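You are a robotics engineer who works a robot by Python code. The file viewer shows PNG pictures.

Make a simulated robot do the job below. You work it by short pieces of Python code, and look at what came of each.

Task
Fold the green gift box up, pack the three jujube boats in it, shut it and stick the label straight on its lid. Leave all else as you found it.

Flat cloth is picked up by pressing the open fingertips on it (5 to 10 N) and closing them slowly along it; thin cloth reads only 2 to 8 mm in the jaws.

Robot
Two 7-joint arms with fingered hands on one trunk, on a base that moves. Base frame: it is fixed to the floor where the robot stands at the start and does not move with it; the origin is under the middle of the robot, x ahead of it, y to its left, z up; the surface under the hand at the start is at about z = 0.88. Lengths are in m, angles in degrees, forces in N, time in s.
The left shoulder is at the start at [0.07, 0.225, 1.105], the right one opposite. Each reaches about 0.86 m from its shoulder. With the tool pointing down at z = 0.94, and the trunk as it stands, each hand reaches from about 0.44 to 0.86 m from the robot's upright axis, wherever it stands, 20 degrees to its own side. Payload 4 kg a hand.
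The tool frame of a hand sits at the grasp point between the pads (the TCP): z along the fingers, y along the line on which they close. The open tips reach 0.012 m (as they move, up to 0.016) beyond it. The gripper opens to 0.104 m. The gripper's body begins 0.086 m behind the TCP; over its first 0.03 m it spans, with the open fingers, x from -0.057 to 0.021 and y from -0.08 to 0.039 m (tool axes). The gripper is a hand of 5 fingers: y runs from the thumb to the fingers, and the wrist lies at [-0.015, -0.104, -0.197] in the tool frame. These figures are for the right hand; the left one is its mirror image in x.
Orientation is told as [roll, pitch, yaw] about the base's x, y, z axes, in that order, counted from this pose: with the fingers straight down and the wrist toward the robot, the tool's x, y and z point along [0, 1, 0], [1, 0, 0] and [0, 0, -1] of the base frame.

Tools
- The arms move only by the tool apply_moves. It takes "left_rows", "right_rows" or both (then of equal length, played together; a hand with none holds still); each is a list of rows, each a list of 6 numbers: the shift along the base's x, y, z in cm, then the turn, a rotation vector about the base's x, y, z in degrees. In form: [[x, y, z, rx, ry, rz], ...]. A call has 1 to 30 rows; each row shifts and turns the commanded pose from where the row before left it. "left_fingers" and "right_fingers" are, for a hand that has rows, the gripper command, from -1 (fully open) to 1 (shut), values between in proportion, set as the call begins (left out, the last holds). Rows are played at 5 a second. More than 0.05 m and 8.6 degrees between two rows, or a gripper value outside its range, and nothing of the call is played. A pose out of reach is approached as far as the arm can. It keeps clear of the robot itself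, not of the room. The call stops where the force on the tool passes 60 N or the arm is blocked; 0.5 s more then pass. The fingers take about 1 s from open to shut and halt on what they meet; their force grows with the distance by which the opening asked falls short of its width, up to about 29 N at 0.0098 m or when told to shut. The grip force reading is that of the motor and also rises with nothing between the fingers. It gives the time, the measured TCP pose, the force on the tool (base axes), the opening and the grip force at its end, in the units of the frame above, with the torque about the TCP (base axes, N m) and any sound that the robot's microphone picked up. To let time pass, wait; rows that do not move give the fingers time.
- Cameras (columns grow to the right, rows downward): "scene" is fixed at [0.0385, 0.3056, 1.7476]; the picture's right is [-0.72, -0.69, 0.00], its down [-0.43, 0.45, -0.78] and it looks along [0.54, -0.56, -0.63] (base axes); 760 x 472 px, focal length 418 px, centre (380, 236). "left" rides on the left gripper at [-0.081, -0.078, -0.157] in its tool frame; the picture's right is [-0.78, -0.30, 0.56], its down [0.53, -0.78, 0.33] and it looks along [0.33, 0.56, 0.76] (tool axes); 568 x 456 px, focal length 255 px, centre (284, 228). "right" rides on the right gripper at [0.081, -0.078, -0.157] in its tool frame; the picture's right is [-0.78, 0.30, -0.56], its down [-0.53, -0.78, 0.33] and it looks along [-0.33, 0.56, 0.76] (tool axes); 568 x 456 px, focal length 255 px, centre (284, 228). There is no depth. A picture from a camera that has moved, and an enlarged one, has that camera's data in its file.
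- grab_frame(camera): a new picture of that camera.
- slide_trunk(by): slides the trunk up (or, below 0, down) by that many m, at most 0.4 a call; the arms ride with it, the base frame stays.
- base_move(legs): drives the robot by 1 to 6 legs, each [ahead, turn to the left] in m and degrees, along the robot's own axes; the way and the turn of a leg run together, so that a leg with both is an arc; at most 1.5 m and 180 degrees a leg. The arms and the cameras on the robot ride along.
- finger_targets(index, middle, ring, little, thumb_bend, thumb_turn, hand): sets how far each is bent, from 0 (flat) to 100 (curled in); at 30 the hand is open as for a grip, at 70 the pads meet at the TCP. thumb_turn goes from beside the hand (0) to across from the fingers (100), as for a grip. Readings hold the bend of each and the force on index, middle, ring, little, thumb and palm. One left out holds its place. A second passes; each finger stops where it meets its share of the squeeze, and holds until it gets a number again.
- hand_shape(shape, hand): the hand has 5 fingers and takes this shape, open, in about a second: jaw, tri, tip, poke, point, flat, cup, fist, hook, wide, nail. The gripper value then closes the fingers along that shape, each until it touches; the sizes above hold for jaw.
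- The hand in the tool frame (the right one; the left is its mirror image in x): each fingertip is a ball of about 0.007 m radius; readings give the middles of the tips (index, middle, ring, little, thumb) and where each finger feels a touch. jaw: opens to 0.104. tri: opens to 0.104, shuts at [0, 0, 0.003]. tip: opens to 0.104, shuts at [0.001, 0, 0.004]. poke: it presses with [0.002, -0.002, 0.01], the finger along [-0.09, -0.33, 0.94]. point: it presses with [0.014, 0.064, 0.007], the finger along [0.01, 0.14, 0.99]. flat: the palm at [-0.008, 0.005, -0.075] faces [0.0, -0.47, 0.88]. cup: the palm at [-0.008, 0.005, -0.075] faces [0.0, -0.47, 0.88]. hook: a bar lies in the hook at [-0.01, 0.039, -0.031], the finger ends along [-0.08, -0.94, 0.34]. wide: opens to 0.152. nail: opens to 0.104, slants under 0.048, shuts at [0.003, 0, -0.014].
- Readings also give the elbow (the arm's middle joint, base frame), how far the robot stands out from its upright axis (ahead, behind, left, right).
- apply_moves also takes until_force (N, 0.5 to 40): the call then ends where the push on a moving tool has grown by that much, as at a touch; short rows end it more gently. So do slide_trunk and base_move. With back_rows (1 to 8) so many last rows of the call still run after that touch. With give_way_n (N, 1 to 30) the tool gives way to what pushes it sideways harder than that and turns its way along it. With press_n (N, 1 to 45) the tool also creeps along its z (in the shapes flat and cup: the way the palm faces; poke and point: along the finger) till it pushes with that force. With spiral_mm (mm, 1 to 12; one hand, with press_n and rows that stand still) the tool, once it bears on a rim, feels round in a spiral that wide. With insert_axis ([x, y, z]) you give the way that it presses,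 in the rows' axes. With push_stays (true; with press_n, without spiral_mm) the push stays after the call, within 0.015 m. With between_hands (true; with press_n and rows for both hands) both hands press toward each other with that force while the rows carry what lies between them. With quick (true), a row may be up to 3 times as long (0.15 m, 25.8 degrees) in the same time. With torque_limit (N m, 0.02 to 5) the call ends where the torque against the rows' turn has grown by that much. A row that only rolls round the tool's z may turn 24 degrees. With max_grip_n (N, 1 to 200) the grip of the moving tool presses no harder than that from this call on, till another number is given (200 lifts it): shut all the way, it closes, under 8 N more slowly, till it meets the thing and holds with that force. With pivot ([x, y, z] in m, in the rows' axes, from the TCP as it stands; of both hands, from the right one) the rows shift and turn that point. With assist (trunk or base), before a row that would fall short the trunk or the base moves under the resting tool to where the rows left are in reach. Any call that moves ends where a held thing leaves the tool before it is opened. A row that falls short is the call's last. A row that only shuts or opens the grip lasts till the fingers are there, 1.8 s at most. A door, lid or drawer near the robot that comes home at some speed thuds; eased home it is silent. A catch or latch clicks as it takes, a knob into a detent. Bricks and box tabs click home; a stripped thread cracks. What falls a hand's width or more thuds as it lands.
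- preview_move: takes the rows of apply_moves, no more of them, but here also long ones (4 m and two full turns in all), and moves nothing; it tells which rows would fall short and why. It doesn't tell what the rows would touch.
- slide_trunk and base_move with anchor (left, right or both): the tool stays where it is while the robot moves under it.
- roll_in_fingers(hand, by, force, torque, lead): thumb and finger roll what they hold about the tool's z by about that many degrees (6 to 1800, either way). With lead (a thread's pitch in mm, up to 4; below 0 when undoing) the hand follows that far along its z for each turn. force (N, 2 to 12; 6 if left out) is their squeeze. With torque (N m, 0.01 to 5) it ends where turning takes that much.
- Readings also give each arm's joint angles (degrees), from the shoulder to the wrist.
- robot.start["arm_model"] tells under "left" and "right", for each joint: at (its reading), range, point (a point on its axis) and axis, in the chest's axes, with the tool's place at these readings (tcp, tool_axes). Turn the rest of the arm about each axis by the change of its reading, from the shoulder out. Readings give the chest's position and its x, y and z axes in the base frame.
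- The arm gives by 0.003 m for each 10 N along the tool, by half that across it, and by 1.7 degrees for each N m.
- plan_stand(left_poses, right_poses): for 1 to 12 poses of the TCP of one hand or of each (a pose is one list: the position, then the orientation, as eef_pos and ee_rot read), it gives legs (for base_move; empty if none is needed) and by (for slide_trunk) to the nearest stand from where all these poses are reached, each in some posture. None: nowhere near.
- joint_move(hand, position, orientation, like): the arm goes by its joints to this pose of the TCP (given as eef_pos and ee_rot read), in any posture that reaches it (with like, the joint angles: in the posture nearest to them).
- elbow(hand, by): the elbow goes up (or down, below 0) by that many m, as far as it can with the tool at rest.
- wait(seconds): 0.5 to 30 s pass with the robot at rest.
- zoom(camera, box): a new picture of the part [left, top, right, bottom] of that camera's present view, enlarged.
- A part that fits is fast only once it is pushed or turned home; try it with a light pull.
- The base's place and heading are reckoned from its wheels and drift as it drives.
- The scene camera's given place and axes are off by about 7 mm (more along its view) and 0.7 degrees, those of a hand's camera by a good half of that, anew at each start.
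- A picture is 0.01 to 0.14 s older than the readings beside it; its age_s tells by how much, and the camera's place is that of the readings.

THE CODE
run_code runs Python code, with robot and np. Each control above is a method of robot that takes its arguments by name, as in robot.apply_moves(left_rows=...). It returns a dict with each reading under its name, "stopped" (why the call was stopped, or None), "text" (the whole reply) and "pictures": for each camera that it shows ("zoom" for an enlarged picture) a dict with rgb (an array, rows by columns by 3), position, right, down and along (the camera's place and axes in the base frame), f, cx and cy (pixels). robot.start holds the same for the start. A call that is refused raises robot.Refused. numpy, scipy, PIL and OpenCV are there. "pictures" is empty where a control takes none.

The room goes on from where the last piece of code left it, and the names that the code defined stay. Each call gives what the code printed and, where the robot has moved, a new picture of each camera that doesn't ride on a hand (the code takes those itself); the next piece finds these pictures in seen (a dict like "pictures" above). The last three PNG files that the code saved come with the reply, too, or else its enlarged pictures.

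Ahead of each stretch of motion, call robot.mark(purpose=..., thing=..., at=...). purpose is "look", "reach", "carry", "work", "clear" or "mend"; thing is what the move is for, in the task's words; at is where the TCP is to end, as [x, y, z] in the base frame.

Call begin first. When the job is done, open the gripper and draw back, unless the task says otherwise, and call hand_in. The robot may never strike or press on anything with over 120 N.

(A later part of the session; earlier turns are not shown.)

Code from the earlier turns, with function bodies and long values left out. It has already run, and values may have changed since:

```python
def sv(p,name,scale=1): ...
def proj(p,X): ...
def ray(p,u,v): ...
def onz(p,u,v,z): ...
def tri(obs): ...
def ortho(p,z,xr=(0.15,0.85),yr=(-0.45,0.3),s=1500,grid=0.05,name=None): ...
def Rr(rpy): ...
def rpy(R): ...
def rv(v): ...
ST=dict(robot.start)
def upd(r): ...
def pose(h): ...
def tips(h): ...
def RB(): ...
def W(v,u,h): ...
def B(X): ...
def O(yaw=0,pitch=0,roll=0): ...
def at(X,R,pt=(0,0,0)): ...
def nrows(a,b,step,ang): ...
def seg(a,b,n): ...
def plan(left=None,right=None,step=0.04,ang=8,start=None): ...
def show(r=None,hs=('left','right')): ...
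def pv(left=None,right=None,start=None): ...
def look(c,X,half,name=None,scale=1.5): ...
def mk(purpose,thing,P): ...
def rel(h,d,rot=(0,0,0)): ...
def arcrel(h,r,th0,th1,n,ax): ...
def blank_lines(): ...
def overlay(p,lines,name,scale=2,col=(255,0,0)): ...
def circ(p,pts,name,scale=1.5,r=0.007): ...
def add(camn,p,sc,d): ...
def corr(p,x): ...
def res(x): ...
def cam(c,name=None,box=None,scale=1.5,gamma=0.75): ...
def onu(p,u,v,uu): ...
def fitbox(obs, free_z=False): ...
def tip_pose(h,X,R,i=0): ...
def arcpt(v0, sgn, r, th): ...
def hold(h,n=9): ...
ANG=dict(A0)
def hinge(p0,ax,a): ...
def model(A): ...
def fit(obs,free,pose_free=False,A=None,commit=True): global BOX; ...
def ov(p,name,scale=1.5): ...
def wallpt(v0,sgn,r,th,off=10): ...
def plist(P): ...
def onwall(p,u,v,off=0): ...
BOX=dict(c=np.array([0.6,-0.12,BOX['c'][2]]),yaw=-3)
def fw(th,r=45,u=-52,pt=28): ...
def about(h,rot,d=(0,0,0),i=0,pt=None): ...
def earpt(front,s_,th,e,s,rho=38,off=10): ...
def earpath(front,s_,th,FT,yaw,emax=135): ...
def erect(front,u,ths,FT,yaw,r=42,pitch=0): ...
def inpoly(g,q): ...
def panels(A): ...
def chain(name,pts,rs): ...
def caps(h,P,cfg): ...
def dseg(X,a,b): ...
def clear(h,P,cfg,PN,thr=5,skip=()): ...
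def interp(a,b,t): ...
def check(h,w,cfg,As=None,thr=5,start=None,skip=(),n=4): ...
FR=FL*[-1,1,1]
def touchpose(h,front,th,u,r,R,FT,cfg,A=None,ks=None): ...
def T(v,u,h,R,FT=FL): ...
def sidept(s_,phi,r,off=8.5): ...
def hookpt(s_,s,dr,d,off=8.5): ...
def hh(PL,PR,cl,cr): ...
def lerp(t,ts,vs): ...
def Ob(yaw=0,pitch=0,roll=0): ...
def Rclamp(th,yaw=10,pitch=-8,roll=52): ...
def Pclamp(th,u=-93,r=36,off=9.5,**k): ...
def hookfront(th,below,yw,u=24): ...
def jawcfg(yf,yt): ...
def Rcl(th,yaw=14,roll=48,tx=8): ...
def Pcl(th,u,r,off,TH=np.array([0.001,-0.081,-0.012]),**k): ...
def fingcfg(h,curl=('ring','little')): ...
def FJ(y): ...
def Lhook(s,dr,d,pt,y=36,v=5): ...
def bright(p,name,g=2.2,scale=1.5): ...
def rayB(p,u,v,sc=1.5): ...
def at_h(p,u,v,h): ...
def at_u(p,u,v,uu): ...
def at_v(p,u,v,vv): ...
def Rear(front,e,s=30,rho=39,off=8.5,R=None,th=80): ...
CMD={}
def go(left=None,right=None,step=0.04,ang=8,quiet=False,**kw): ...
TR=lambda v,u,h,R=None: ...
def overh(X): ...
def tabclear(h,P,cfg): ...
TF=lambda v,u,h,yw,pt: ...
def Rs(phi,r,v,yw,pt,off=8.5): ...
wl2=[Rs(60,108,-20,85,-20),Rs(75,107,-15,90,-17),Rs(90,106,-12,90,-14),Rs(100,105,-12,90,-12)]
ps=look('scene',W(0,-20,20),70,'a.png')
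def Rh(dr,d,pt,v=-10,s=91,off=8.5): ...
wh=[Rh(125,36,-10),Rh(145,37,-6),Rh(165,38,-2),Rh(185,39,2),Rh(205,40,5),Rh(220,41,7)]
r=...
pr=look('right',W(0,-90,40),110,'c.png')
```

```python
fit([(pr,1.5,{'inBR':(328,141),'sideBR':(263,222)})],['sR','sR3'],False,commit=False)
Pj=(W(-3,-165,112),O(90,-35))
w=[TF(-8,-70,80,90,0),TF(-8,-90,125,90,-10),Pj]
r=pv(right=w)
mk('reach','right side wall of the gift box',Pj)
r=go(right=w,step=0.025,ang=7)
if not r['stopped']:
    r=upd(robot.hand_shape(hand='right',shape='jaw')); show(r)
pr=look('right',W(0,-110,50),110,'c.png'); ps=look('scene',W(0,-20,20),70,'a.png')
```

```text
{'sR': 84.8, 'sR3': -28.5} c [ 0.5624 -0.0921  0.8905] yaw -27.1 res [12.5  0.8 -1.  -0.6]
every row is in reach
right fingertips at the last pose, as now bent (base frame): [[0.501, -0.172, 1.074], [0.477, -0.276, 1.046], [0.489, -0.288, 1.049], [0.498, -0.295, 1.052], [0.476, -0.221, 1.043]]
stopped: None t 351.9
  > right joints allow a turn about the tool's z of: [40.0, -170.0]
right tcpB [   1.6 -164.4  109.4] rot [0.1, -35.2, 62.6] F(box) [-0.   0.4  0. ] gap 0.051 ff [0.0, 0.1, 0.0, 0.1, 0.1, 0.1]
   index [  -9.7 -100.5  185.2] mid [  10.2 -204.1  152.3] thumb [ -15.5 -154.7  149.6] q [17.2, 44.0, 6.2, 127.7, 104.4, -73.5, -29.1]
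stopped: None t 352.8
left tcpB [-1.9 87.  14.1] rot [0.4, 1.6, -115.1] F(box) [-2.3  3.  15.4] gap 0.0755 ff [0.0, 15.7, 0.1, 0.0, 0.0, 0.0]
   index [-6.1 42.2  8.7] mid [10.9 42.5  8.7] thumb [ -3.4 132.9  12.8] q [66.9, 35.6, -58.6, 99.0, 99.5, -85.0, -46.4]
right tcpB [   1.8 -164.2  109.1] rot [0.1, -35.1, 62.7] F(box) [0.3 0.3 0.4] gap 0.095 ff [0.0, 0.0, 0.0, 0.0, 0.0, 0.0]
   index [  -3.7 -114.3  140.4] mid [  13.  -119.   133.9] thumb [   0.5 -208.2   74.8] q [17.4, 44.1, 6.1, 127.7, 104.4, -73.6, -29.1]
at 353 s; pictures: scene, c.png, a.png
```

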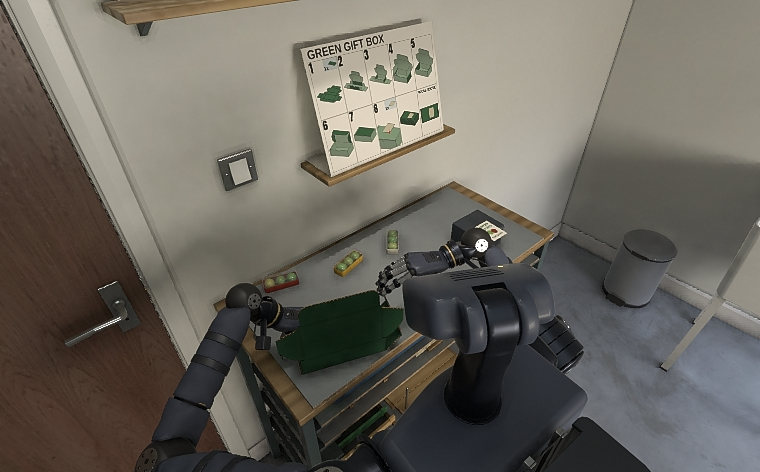

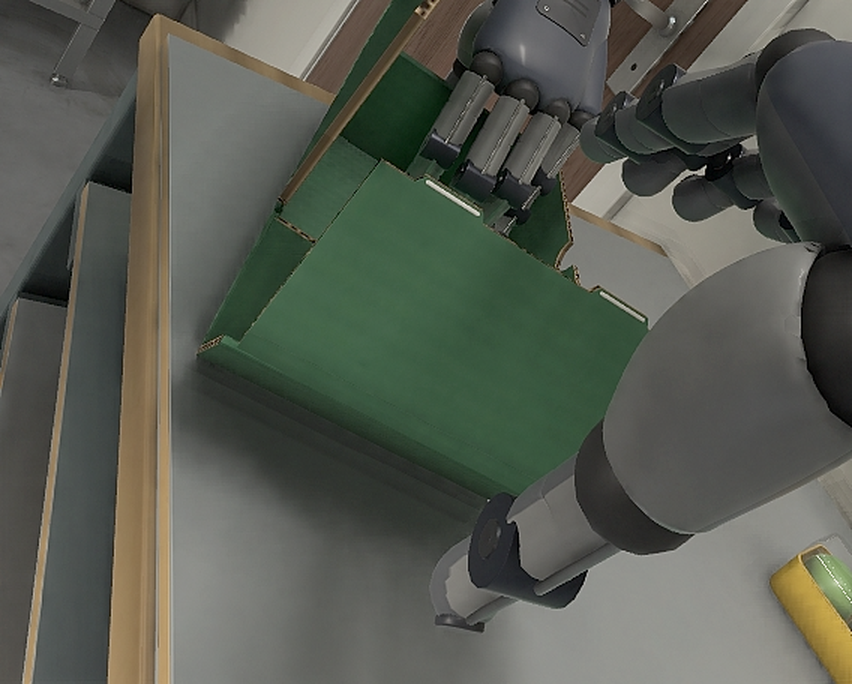

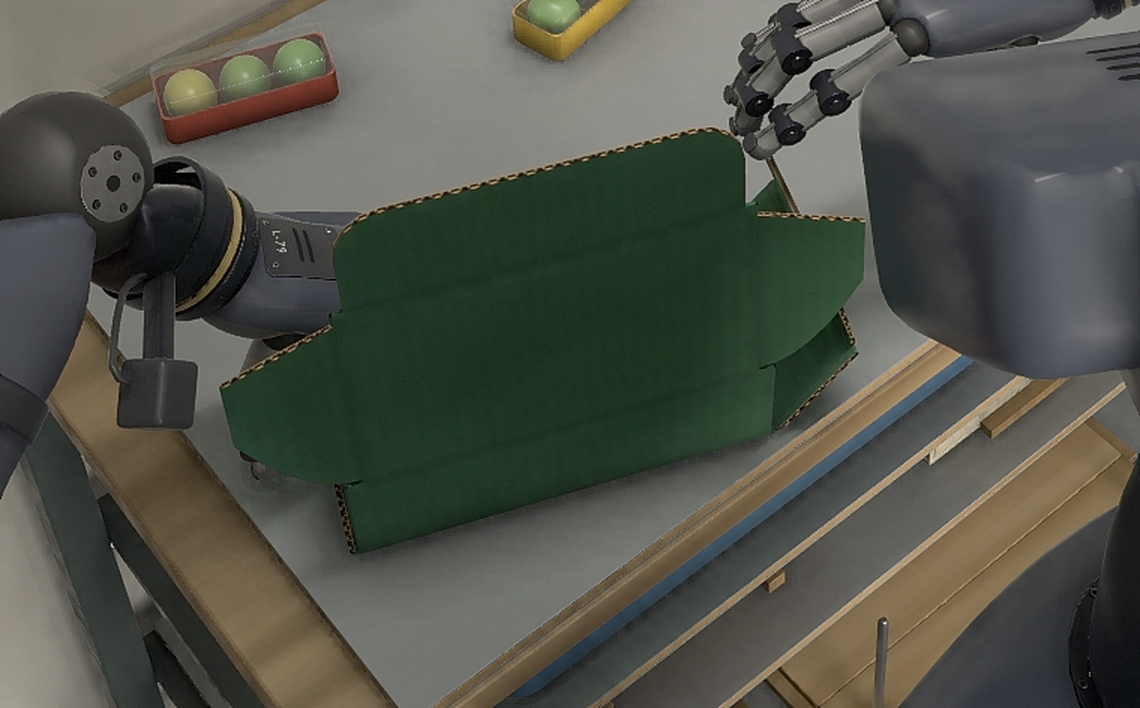

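```python
ANG.update(sR=45,sR2=30,sR3=35,eBR=82,eFR=80)
fit([(ps,1.5,{'sideBR':(856,351),'cBR':(774,432),'cBL':(355,553)}),(pr,1.5,{'inBR':(381,160),'inFR':(648,318),'sideBR':(222,338),'BtopR':(278,208)})],['sR','sR2','sR3'],False)
P,_=model(ANG); print(P['inBR'],P['tabBR'],P['sideBR']); ov(pr,'c.png')
print(ST['right_fingertips'],ST['right_bend'])
```

```text
{'sR': 47.1, 'sR2': 70.9, 'sR3': 0.7} c [ 0.5624 -0.0921  0.8905] yaw -27.1 res [-0.7 -0.8 -1.8  0.2  0.6  1.4 -2.7 -2.7 -0.1  2.8 -1.5 -0.7 -1.8  1.8]
[ -51.5        -113.9282206    98.71295297] [ -29.         -112.77646732  100.81853232] [ -58.6        -143.90973575   43.76002013]
[[0.0056, 0.0588, 0.0031], [-0.0111, 0.0512, 0.0057], [-0.0269, 0.0494, 0.0017], [-0.0424, 0.0474, -0.0143], [0.0011, -0.0558, 0.0028]] [30.0, 36.0, 38.0, 41.0, 32.0, 96.0]
at 353 s; pictures: c.png
```

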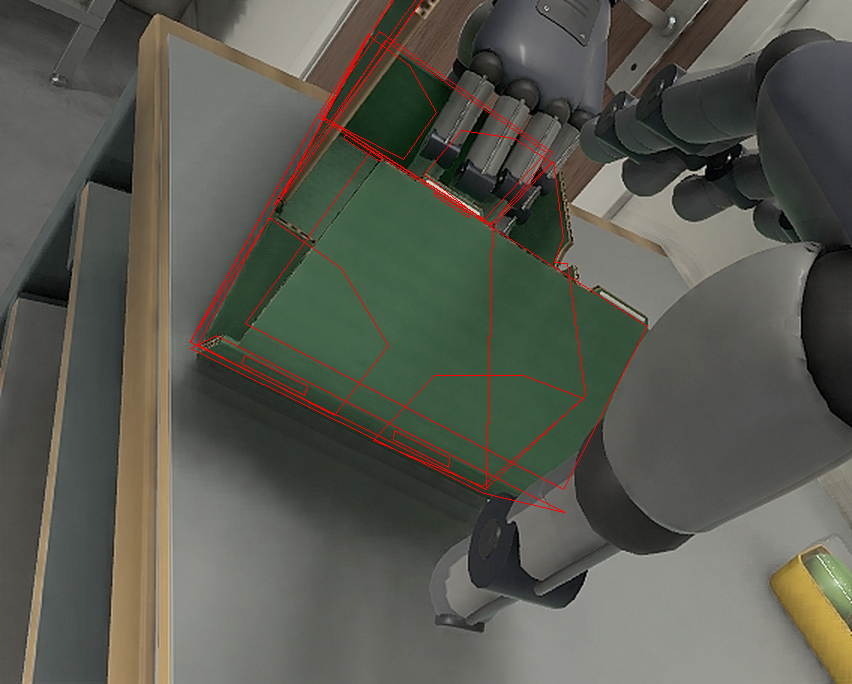

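```python
CMD['right']=None
ANG.update(sR2=40,sR3=32)
TH=lambda u,h,pt,y,v=-3: at(W(v,u,h),O(90,pt),[0,-y/1000,0.003])
wt=[TH(-180,52,-55,30),TH(-160,42,-60,30),TH(-136,41,-55,30),TH(-122,40,-48,30),TH(-112.5,40,-40,30),TH(-112,40,-26,30)]
FJR=lambda y: np.array([-0.011,y/1000,0.0045])
for P in wt: print(B(P[0]+P[1]@FJR(30)))
check('right',wt,jawcfg(30,30),As=[{},{},{'sR':64},{'sR':78},{'sR':90,'sR2':42,'sR3':36},{'sR2':52,'sR3':45}],thr=6)
P1=at(W(8,-60.5,50),O(90,-15),FJR(27)); P2=at(W(8,-66,37),O(90,-5),FJR(23)); P3=(W(-3,-100.2,26),O(90,0))
r=pv(right=wt+[P1,P2,P3]); print(hh(pose('left'),wt[-1],jawcfg(46,46),jawcfg(30,30)),hh(pose('left'),P3,jawcfg(46,46),jawcfg(20,20)))
```

```text
[   8.  -144.4  100.3]
[   8.  -128.7   93.2]
[   8.  -100.4   89.3]
[  8.  -80.7  83.6]
[  8.  -65.6  77.4]
[  8.  -57.4  65. ]
0 {}
1 {'index-inR': -0.3, 'mid-inR': -0.3, 'ring-inR': 3.8}
2 {'index-inR': -5.2, 'mid-inR': -5.5, 'ring-inR': -1.5, 'thumb-outR': 2.5}
3 {'index-inR': -6.5, 'mid-inR': -5.9, 'ring-inR': -2.6, 'thumb-outR': 1.2}
4 {'index-inR': -5.2, 'mid-inR': -5.3, 'ring-inR': -1.9, 'thumb-eBR': -1.2, 'thumb-outR': 0.6, 'thumb-eFR': 3.5}
5 {'index-inR': -2.1, 'mid-inR': -2.0, 'ring-inR': 1.3, 'thumb-eFR': 3.4, 'thumb-eBR': -1.4, 'thumb-outR': 0.1}
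every row is in reach
right fingertips at the last pose, as now bent (base frame): [[0.535, -0.124, 0.913], [0.55, -0.132, 0.912], [0.564, -0.139, 0.916], [0.577, -0.15, 0.934], [0.486, -0.233, 0.915]]
(np.float64(77.3), 'index', 'index') (np.float64(76.0), 'palm', 'palm')
at 353 s; pictures: scene
```

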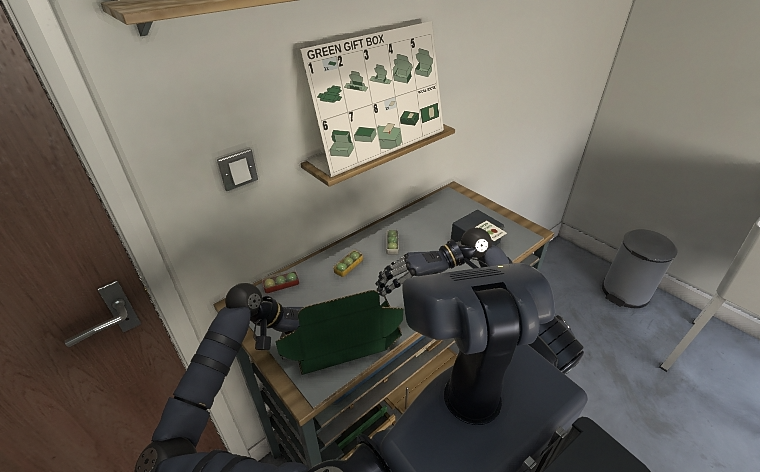

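```python
mk('work','right side wall of the gift box',wt[-1])
r=go(right=wt[:2],step=0.02,ang=7,right_fingers=0.15)
if not r['stopped']: r=go(right=wt[2:5],step=0.008,ang=4)
pr0=look('right',W(0,-90,40),110,'b.png')
if not r['stopped'] and max(ST['right_finger forces'])<9: r=go(right=wt[5:],step=0.008,ang=4)
show(None,['left']); pr=look('right',W(0,-90,40),110,'c.png')
```

```text
stopped: None t 354.4
  > right joints allow a turn about the tool's z of: [60.0, -160.0]
right tcpB [  -3.  -147.7   68.2] rot [-0.1, -59.9, 63.1] F(box) [ 0.4 -0.2 -0.2] gap 0.0419 ff [0.2, 0.0, 0.1, 0.0, 0.0, 0.0]
   index [  -9.  -133.3   86.9] mid [   7.9 -132.2   89.8] thumb [  -3.2 -158.8   43.7] q [-0.2, 24.1, 13.2, 122.2, 113.5, -69.8, -56.1]
stopped: None t 357.6
  > right joints allow a turn about the tool's z of: [50.0, -180.0]
right tcpB [ -2.9 -91.8  62.3] rot [-0.3, -40.2, 63.3] F(box) [ 0.1 -0.5  1.4] gap 0.0447 ff [0.0, 0.5, 0.0, 0.0, 1.0, 0.1]
   index [ -9.6 -66.7  77.8] mid [  8.  -67.6  77.9] thumb [  -3.2 -113.    40. ] q [14.5, 32.1, -4.1, 127.4, 91.7, -67.6, -33.6]
stopped: None t 358.9
  > right joints allow a turn about the tool's z of: [50.0, -180.0]
right tcpB [ -4.9 -85.2  56.1] rot [-0.1, -25.8, 63.1] F(box) [ 0.1 -1.7  1.7] gap 0.0436 ff [0.0, 0.8, 0.0, 0.0, 0.8, 0.0]
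   index [-11.6 -57.1  64.9] mid [  7.3 -57.1  64.9] thumb [  -5.3 -111.3   39.8] q [26.6, 35.3, -14.1, 127.7, 83.3, -75.5, -20.7]
left tcpB [-1.9 87.  14.1] rot [0.4, 1.7, -115.1] F(box) [-1.2  3.3 16.1] gap 0.0759 ff [0.0, 15.8, 0.0, 0.0, 0.0, 0.0]
   index [-6.1 42.2  8.7] mid [10.9 42.5  8.6] thumb [ -3.4 132.9  12.9] q [66.9, 35.6, -58.6, 99.0, 99.5, -85.0, -46.3]
at 359 s; pictures: scene, b.png, c.png
```

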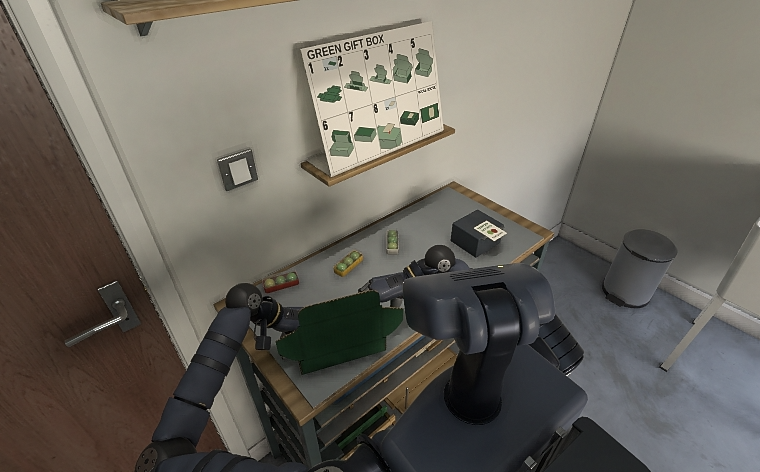

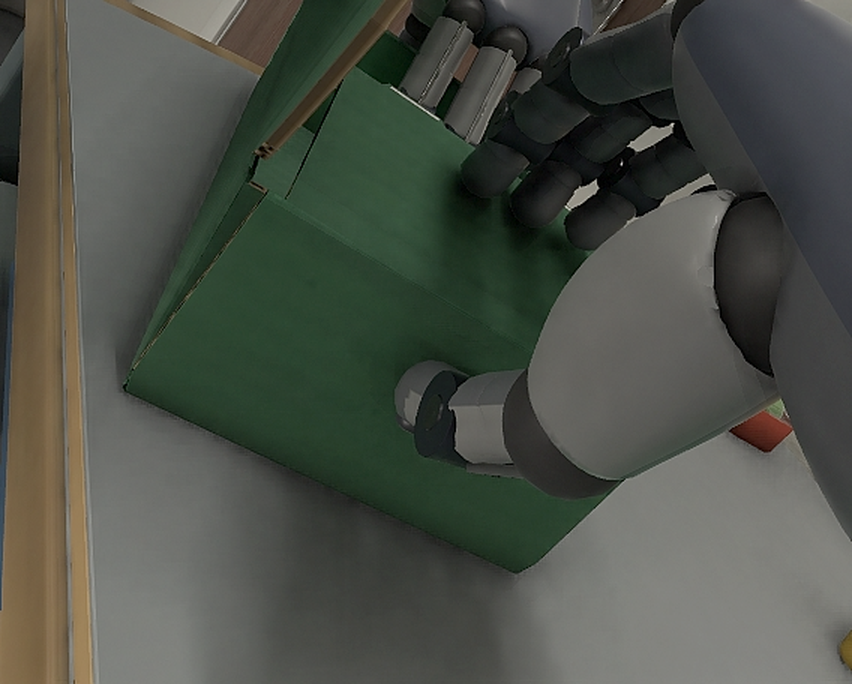

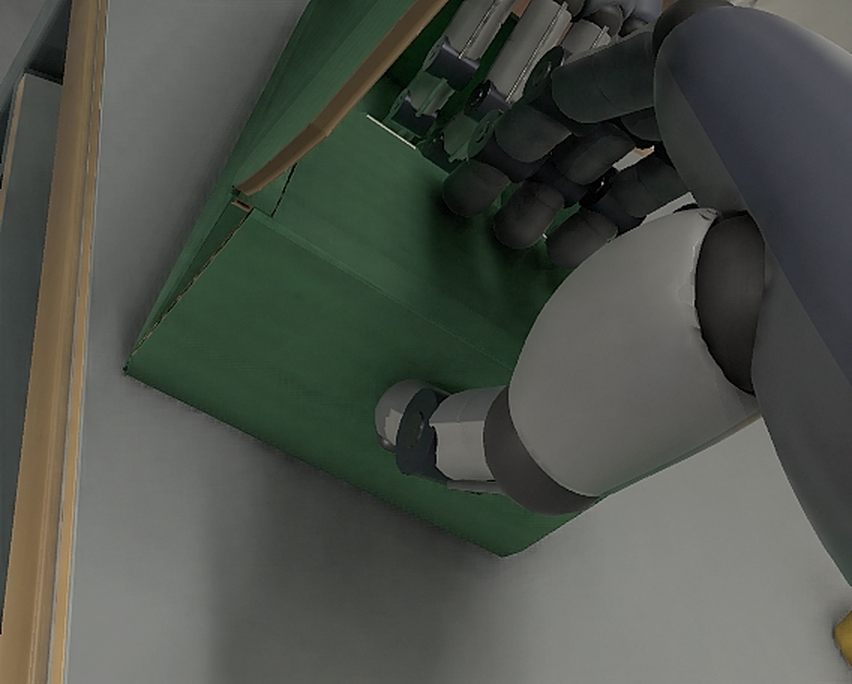

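```python
mk('work','right inner wall of the gift box',W(-3,-100,24))
r=go(right=[TH(-110.5,38,-14,26)],step=0.008,ang=4,right_fingers=0.3)
ok=lambda h,n=9: (not r['stopped']) and max(ST[h+'_finger forces'])<n
if ok('right'): r=go(right=[TH(-111,33,-5,21)],step=0.006,ang=3,right_fingers=0.5)
pr0=look('right',W(0,-90,40),110,'b.png')
if ok('right',10): r=go(right=[(W(-3,-99.8,25),O(90,0))],step=0.003,ang=2,right_fingers=1,max_grip_n=200)
print(ST['right_fingertips'],ST['right_touch'],ST['right_gripper_force'])
show(None,['left']); pr=look('right',W(0,-90,40),110,'c.png')
```

```text
stopped: None t 359.9
  > right joints allow a turn about the tool's z of: [150.0, -180.0]
right tcpB [ -4.2 -86.1  48. ] rot [-0.2, -14.0, 63.1] F(box) [-0.4 -3.6  3.4] gap 0.0368 ff [0.8, 1.1, 0.0, 0.1, 4.6, 0.0]
   index [-10.2 -62.3  50.7] mid [  6.5 -60.7  50.7] thumb [  -4.6 -109.7   39.5] q [36.3, 35.4, -22.3, 126.6, 79.0, -84.0, -13.2]
stopped: None t 361.0
  > right joints allow a turn about the tool's z of: [150.0, -180.0]
right tcpB [ -3.8 -89.5  38. ] rot [0.0, -4.9, 63.1] F(box) [ 0.4 -1.2  3. ] gap 0.0295 ff [2.0, 0.3, 0.3, 0.1, 2.6, 0.1]
   index [ -9.4 -70.1  36. ] mid [  7.8 -67.3  36.8] thumb [  -4.5 -110.5   33. ] q [42.4, 34.5, -28.5, 124.9, 76.7, -90.9, -9.2]
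stopped: None t 363.3
  > right joints allow a turn about the tool's z of: [150.0, -180.0]
right tcpB [ -3.1 -97.9  34. ] rot [-0.4, -0.6, 63.2] F(box) [-0.7  1.  19.9] gap 0.019 ff [14.7, 6.3, 3.7, 0.0, 20.4, 0.1]
   index [ -8.9 -84.4  31.1] mid [  7.1 -82.6  32.1] thumb [  -3.  -109.9   32.3] q [44.5, 34.7, -30.7, 124.3, 76.3, -94.0, -8.3]
[[0.0057, 0.0135, 0.003], [-0.0103, 0.0152, 0.0022], [-0.0276, 0.014, 0.0002], [-0.042, 0.0146, -0.0115], [0.0, -0.012, 0.0016]] [[0.0062, 0.0103, 0.0035], [-0.0107, 0.0107, 0.0051], [-0.0265, 0.009, 0.0013], None, [0.0005, -0.0091, 0.0005]] 25.3
left tcpB [-3.4 87.1 14.4] rot [0.4, 1.6, -114.9] F(box) [-1.1  2.8 15. ] gap 0.0759 ff [0.0, 15.2, 0.0, 0.1, 0.0, 0.0]
   index [-7.5 42.3  9. ] mid [ 9.4 41.8  8.7] thumb [ -5.1 133.   13.1] q [66.9, 35.6, -58.6, 98.9, 99.3, -84.9, -46.3]
at 363 s; pictures: scene, b.png, c.png
```

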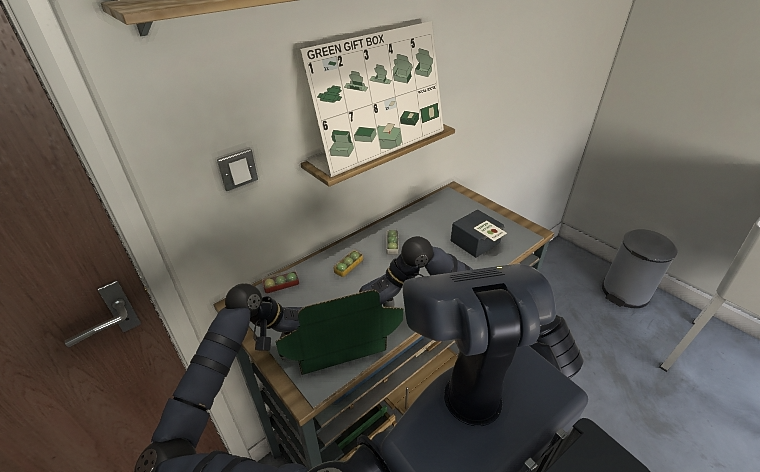

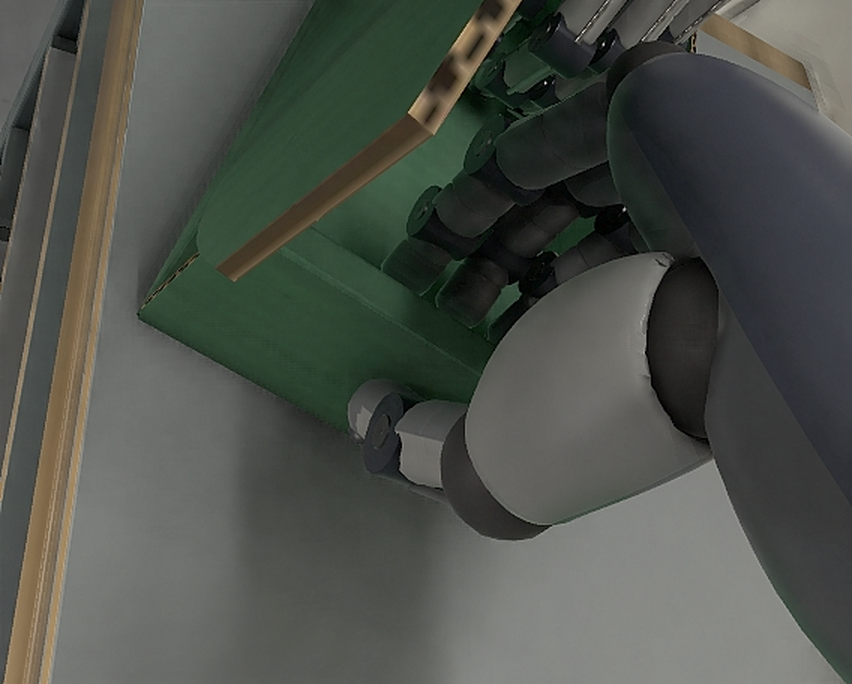

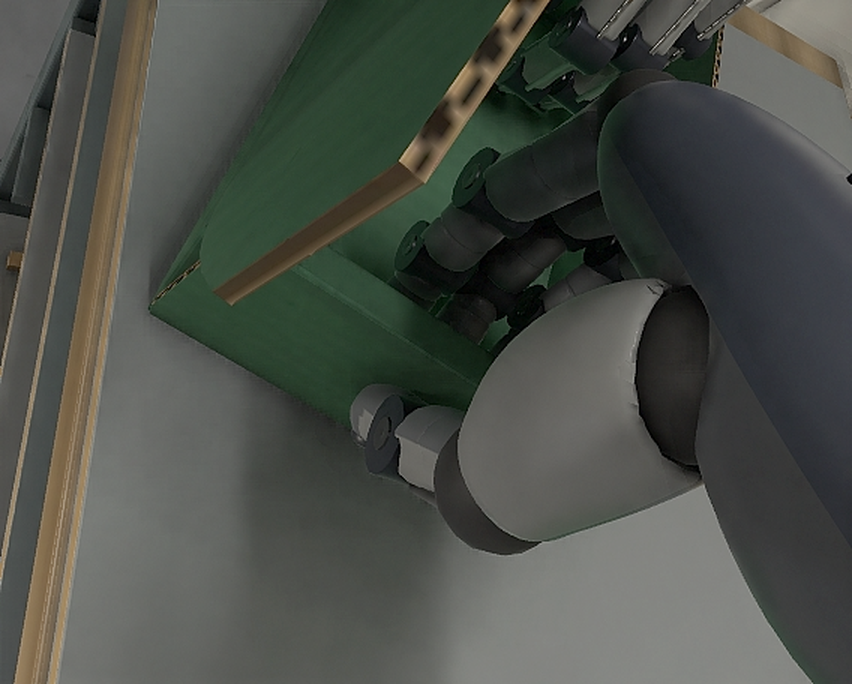

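```python
r=go(right=[(W(-3,-99.8,36),O(90,0))],step=0.004,right_fingers=1)
r=upd(robot.apply_moves(right_rows=[[0]*6]*3,right_fingers=1)); show(r,['right'])
print(ST['right_fingertips'],ST['right_touch'],ST['right_gripper_force'])
pr=look('right',W(0,-90,40),110,'c.png')
```

```text
stopped: None t 364.4
  > right joints allow a turn about the tool's z of: [150.0, -180.0]
right tcpB [  -2.2 -102.1   33.6] rot [0.2, 0.3, 63.0] F(box) [-1.7 -3.5 -0.3] gap 0.0142 ff [11.0, 5.1, 1.2, 0.1, 20.2, 0.0]
   index [ -6.9 -91.4  31.3] mid [  8.1 -91.7  31.3] thumb [  -3.3 -110.3   34.4] q [45.2, 34.8, -30.8, 124.1, 76.9, -94.9, -7.9]
stopped: None t 365.5
  > right joints allow a turn about the tool's z of: [150.0, -180.0]
right tcpB [  -1.4 -101.1   35.2] rot [0.1, 0.3, 63.0] F(box) [-0.8 -3.2  0.2] gap 0.0108 ff [11.7, 5.9, 1.2, 0.5, 22.1, 0.0]
   index [ -8.  -91.3  33.4] mid [ 10.3 -89.8  32. ] thumb [  -2.  -108.    34.4] q [45.2, 34.7, -30.8, 124.0, 76.8, -94.9, -7.8]
[[0.0066, 0.0098, 0.0018], [-0.0117, 0.0113, 0.0032], [-0.0271, 0.0118, -0.0014], [-0.0418, 0.0115, -0.0127], [0.0006, -0.0069, 0.0009]] [[0.0066, 0.0064, 0.0021], [-0.0109, 0.0062, 0.0032], [-0.0266, 0.0056, -0.0006], [-0.0416, 0.0062, -0.0122], [0.001, -0.0039, 0.0007]] 28.6
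at 366 s; pictures: scene, c.png
```

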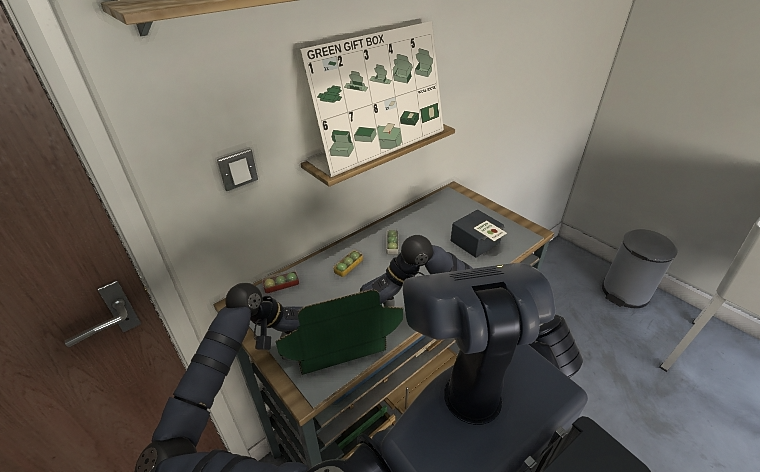

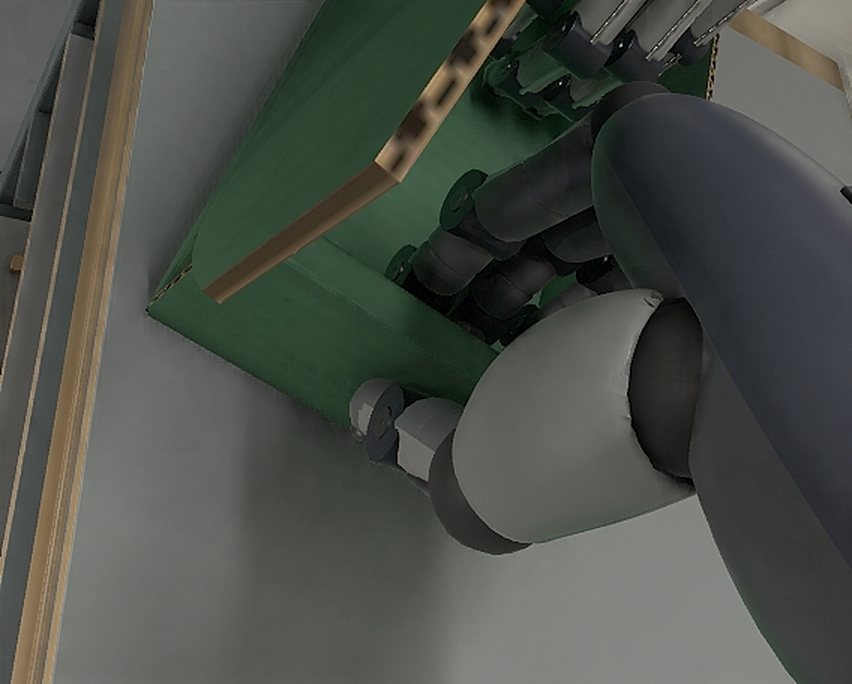

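```python
r=go(right=[(W(-3,-100.3,25),O(90,0))],step=0.003,right_fingers=1)
print(ST['right_fingertips'],ST['right_touch'],ST['right_gripper_force'])
if not r['stopped']:
    r=go(right=[(W(-3,-100.3,33),O(90,0))],step=0.004,right_fingers=0.55)
    r=upd(robot.apply_moves(right_rows=[[0]*6],right_fingers=0.55)); show(r,['right'])
pr=look('right',W(0,-90,40),110,'c.png')
```

```text
stopped: None t 366.6
  > right joints allow a turn about the tool's z of: [150.0, -180.0]
right tcpB [  -1.4 -100.8   33.7] rot [-0.2, -0.3, 63.0] F(box) [ 2.3 -4.9 19.2] gap 0.0108 ff [12.7, 7.1, 1.7, 1.5, 28.4, 0.0]
   index [ -5.5 -91.3  32. ] mid [  9.2 -90.2  31.3] thumb [  -1.  -108.8   32.1] q [44.5, 35.0, -30.7, 124.3, 76.3, -94.1, -8.3]
[[0.004, 0.0095, 0.0018], [-0.0107, 0.0105, 0.0025], [-0.0271, 0.0118, -0.0014], [-0.0431, 0.011, -0.0121], [-0.0004, -0.008, 0.0016]] [[0.0049, 0.0062, 0.0018], [-0.0107, 0.0058, 0.0016], [-0.0265, 0.0053, -0.001], [-0.044, 0.0058, -0.012], [0.0002, -0.004, 0.0011]] 29.5
stopped: None t 367.5
  > right joints allow a turn about the tool's z of: [150.0, -180.0]
right tcpB [  -3.5 -100.5   33. ] rot [0.1, 0.1, 63.1] F(box) [ 0.  -0.1 -1.4] gap 0.0238 ff [0.1, 0.1, 0.0, 0.0, 0.0, 0.0]
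   index [ -8.3 -84.6  30.4] mid [  6.9 -84.2  30.3] thumb [  -3.8 -116.4   31.6] q [44.8, 34.8, -31.0, 124.2, 76.5, -94.5, -7.9]
stopped: None t 368.0
  > right joints allow a turn about the tool's z of: [150.0, -180.0]
right tcpB [  -3.5 -100.5   33.3] rot [0.1, 0.2, 63.0] F(box) [-0.8 -0.3 -0.1] gap 0.0229 ff [0.1, 0.0, 0.0, 0.0, 0.1, 0.0]
   index [ -9.3 -82.7  29.2] mid [  8.6 -83.4  29.6] thumb [  -2.8 -120.2   30.4] q [44.8, 34.8, -31.0, 124.2, 76.5, -94.5, -7.9]
at 368 s; pictures: scene, c.png
```

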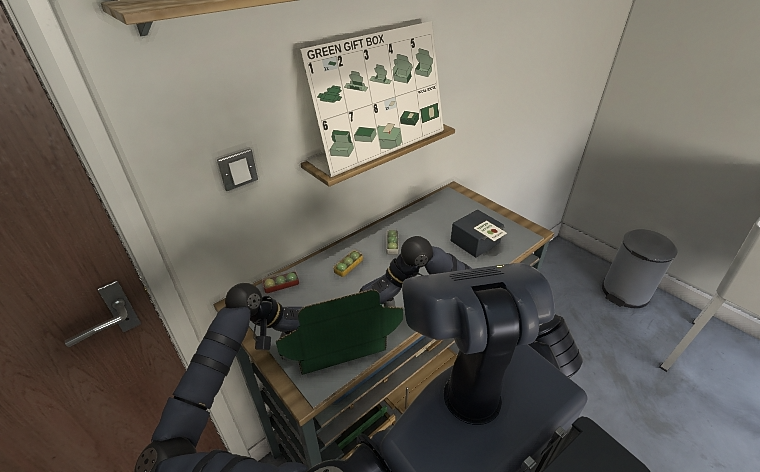

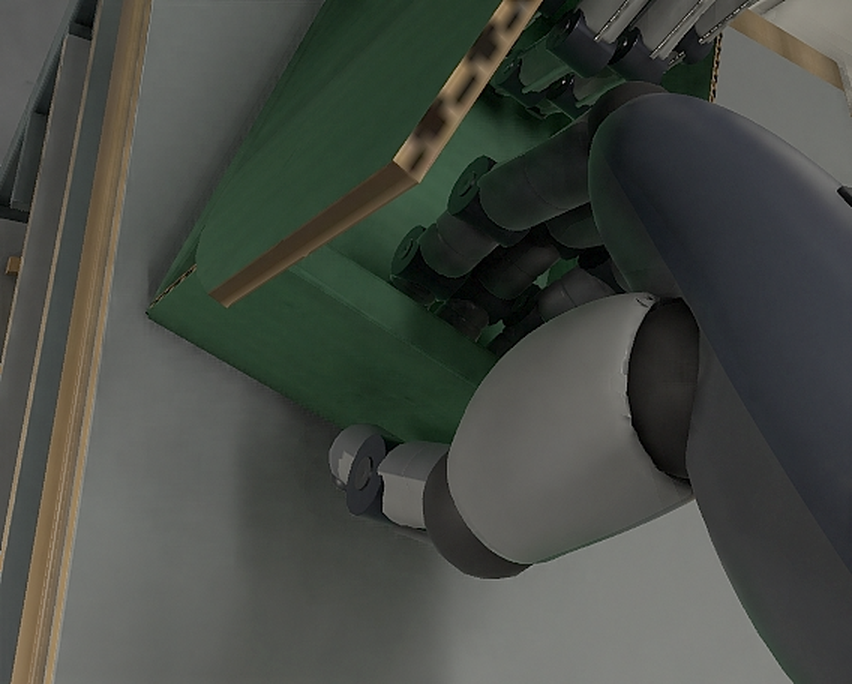

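```python
Pt=at(W(8,-98.5,75),O(90,-3),FJR(18))
mk('work','top of the right inner wall',at(W(8,-98.5,66),O(90,-3),FJR(18)))
r=go(right=[(W(-3,-101,74),O(90,-2)),Pt],step=0.02)
if not r['stopped']:
    r=go(right=[rel('right',[0,0,-20])],step=0.003,until_force=25)
p,R=pose('right'); print([B(p+R@np.array(t)) for t in ST['right_touch'] if t is not None])
pr=look('right',W(0,-90,40),110,'c.png')
```

```text
stopped: None t 369.3
  > right joints allow a turn about the tool's z of: [200.0, -180.0]
right tcpB [  -6.1 -117.7   78.9] rot [0.2, -2.7, 63.0] F(box) [0.2 0.9 0.2] gap 0.0229 ff [0.0, 0.0, 0.0, 0.0, 0.0, 0.0]
   index [-11.9 -99.7  75.7] mid [   5.9 -100.4   76. ] thumb [  -5.4 -137.2   75. ] q [47.8, 36.2, -24.8, 125.6, 83.3, -97.2, -5.9]
stopped: None t 371.2
  > right joints allow a turn about the tool's z of: [150.0, -180.0]
  > heard: click, click
right tcpB [  -3.9 -116.    70.6] rot [-0.3, -4.1, 62.7] F(box) [ 6.5  2.8 23.1] gap 0.025 ff [7.2, 14.8, 0.0, 0.0, 0.1, 0.0]
   index [-10.  -98.1  68.6] mid [  7.1 -98.4  69.7] thumb [  -3.2 -135.4   66.2] q [45.3, 36.9, -24.4, 126.3, 82.2, -95.0, -7.3]
[array([-10.1, -97. ,  61.6]), array([  4.4, -99.8,  62.1])]
at 371 s; pictures: scene, c.png
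```

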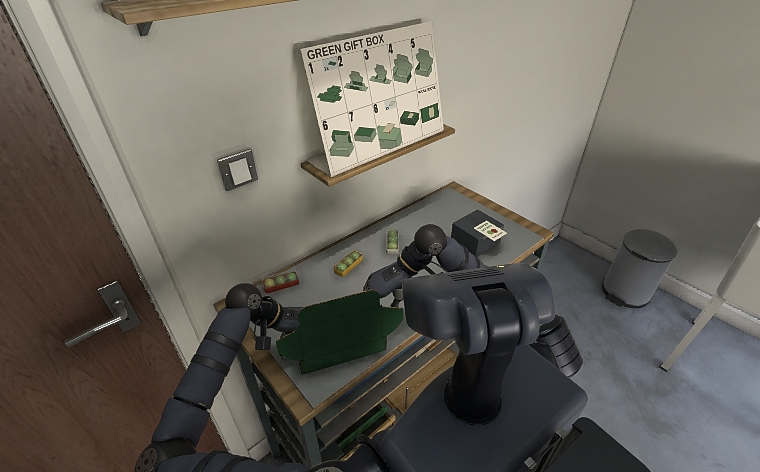

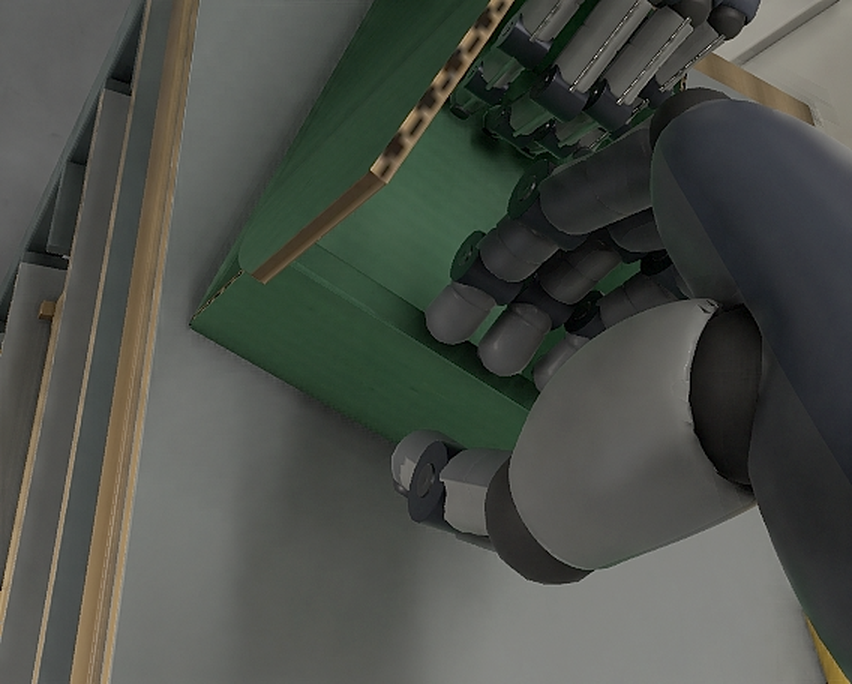

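```python
p1=cam('scene','a.png',[315,85,455,172],scale=2)
p2=cam('scene','b.png',[250,215,410,314],scale=1.8)
p3=cam('scene','c.png',[440,195,530,251],scale=1.5)
```

```text
at 371 s; pictures: a.png, b.png, c.png
```

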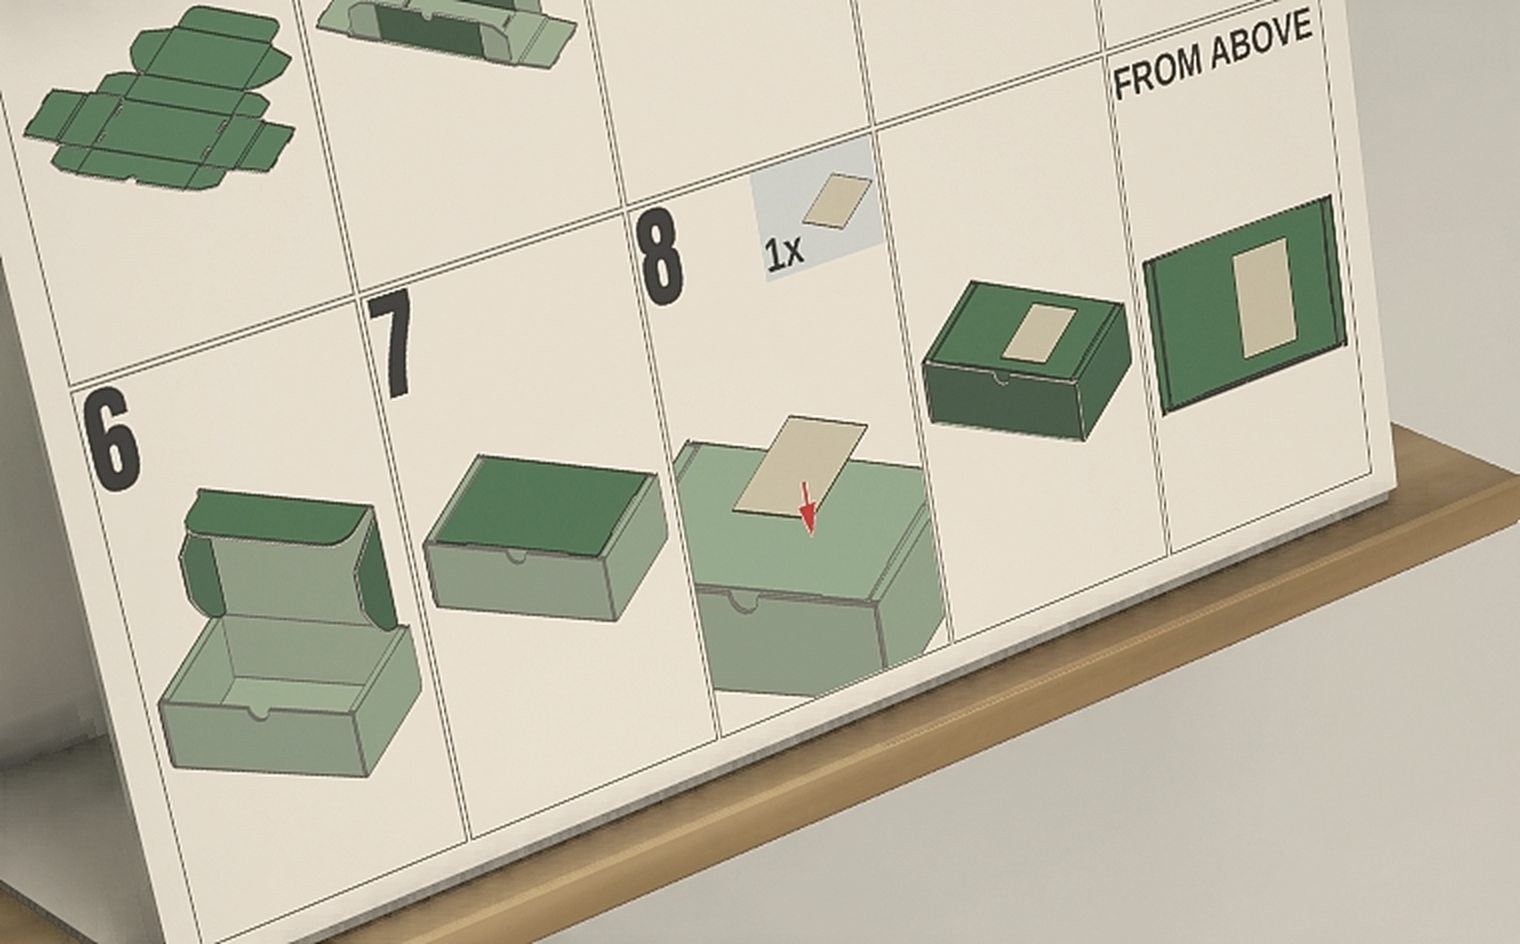

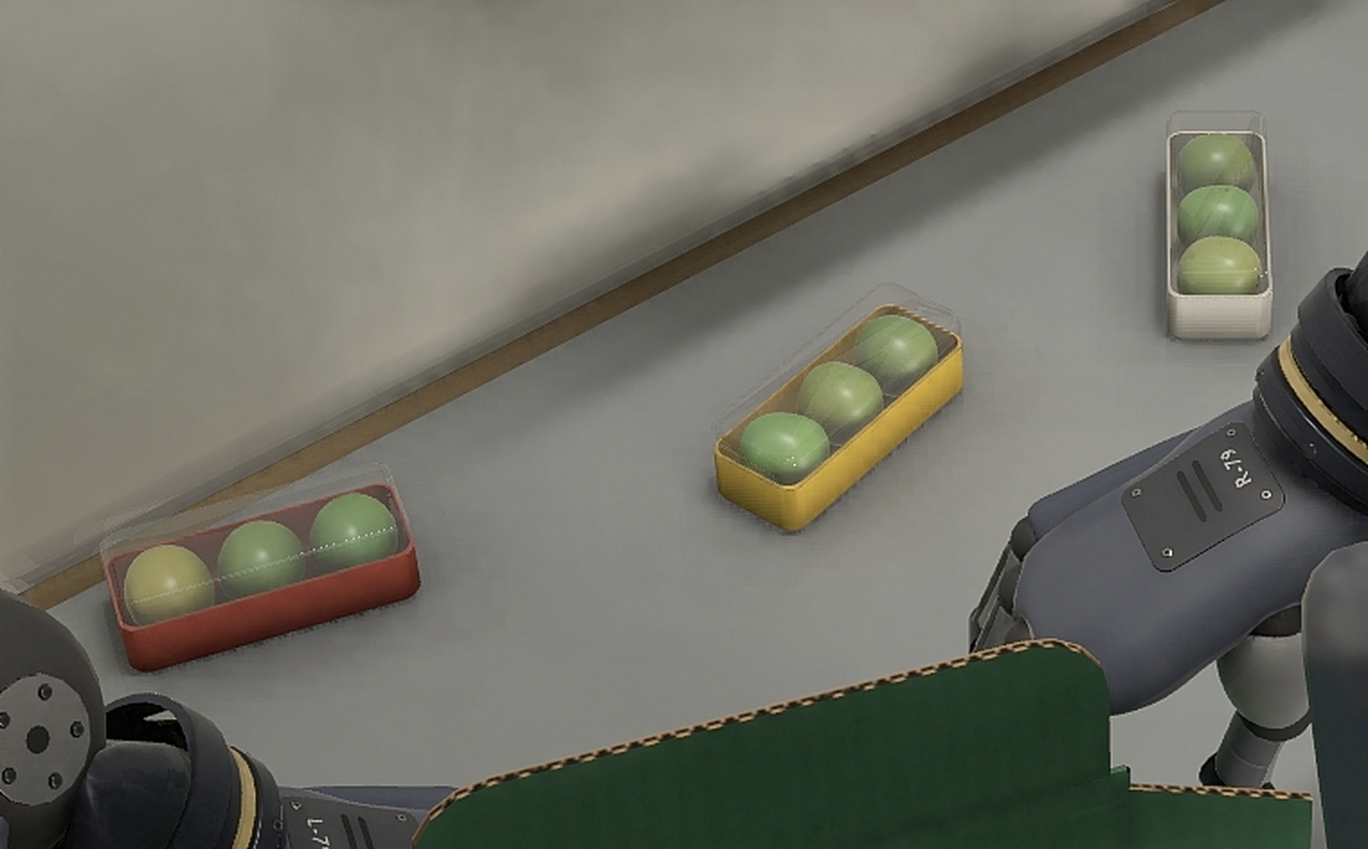

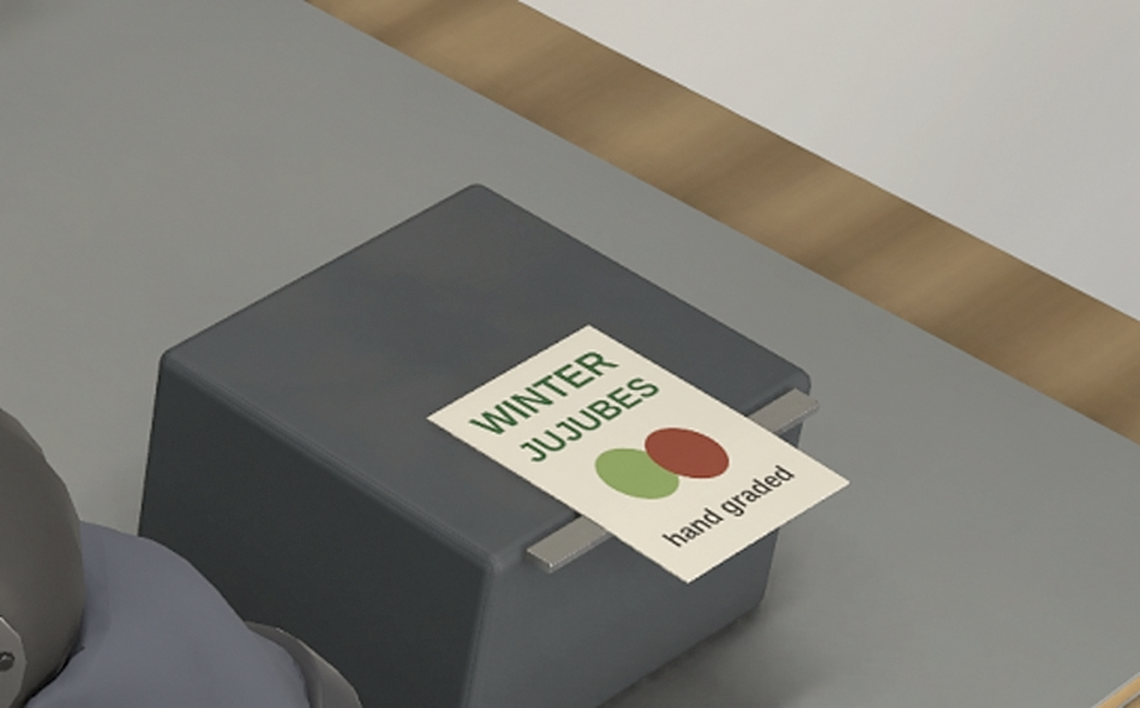

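```python
Pg=(W(-3,-100.3,38),O(90,0))
c0=BOX['c'].copy(); y0=BOX['yaw']; c1=np.array([0.552,-0.105,c0[2]]); y1=-186
def carry(t,lift=0.003):
    c=c0+(c1-c0)*t+np.array([0.04,0,0])*np.sin(np.pi*t); Q=rv([0,0,(y1-y0)*t])
    return (c+Q@(Pg[0]-c0)+[0,0,lift],Q@Pg[1])
wr=[carry(t) for t in np.linspace(0,1,11)]
r=pv(right=[(W(-3,-101,82),O(90,-2)),Pg]+wr)
PLw=(np.array([0.64,0.27,1.04]),Rr([0,-5,-75]))
r=pv(left=[rel('left',[0,0,80]),PLw])
print(robot.start['arm_model']['right'])
```

```text
every row is in reach
right fingertips at the last pose, as now bent (base frame): [[0.566, -0.024, 0.917], [0.549, -0.022, 0.918], [0.533, -0.022, 0.919], [0.517, -0.023, 0.931], [0.564, 0.015, 0.918]]
every row is in reach
left fingertips at the last pose, as now bent (base frame): [[0.646, 0.225, 1.031], [0.662, 0.23, 1.03], [0.678, 0.234, 1.034], [0.693, 0.237, 1.048], [0.628, 0.315, 1.026]]
{'at': [56.06, 76.47, -30.07, 131.46, 73.53, -90.78, 47.07], 'range': [[-66.0, 170.0], [-23.0, 147.0], [-147.0, 147.0], [2.0, 144.0], [-164.0, 164.0], [-115.0, 115.0], [-172.0, 172.0]], 'point': [[0.0698, -0.1549, 0.0001], [0.0698, -0.2249, 0.0001], [0.089, -0.3211, -0.0128], [0.1516, -0.5434, -0.034], [0.2195, -0.4838, 0.0117], [0.3326, -0.3296, 0.1004], [0.3657, -0.3296, 0.0564]], 'axis': [[0.0, -1.0, 0.0001], [-0.5581, -0.0001, -0.8297], [0.1942, -0.9723, -0.1305], [-0.4185, -0.2024, 0.8854], [0.5364, 0.7316, 0.4208], [0.5842, -0.6817, 0.4405], [0.6017, -0.0004, -0.7987]], 'slides': [False, False, False, False, False, False, False], 'tcp': [0.437, -0.3147, -0.0969], 'tool_axes': [[0.0009, 1.0, 0.0002], [1.0, -0.0009, -0.0001], [-0.0001, 0.0002, -1.0]]}
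at 371 s; pictures: scene
```

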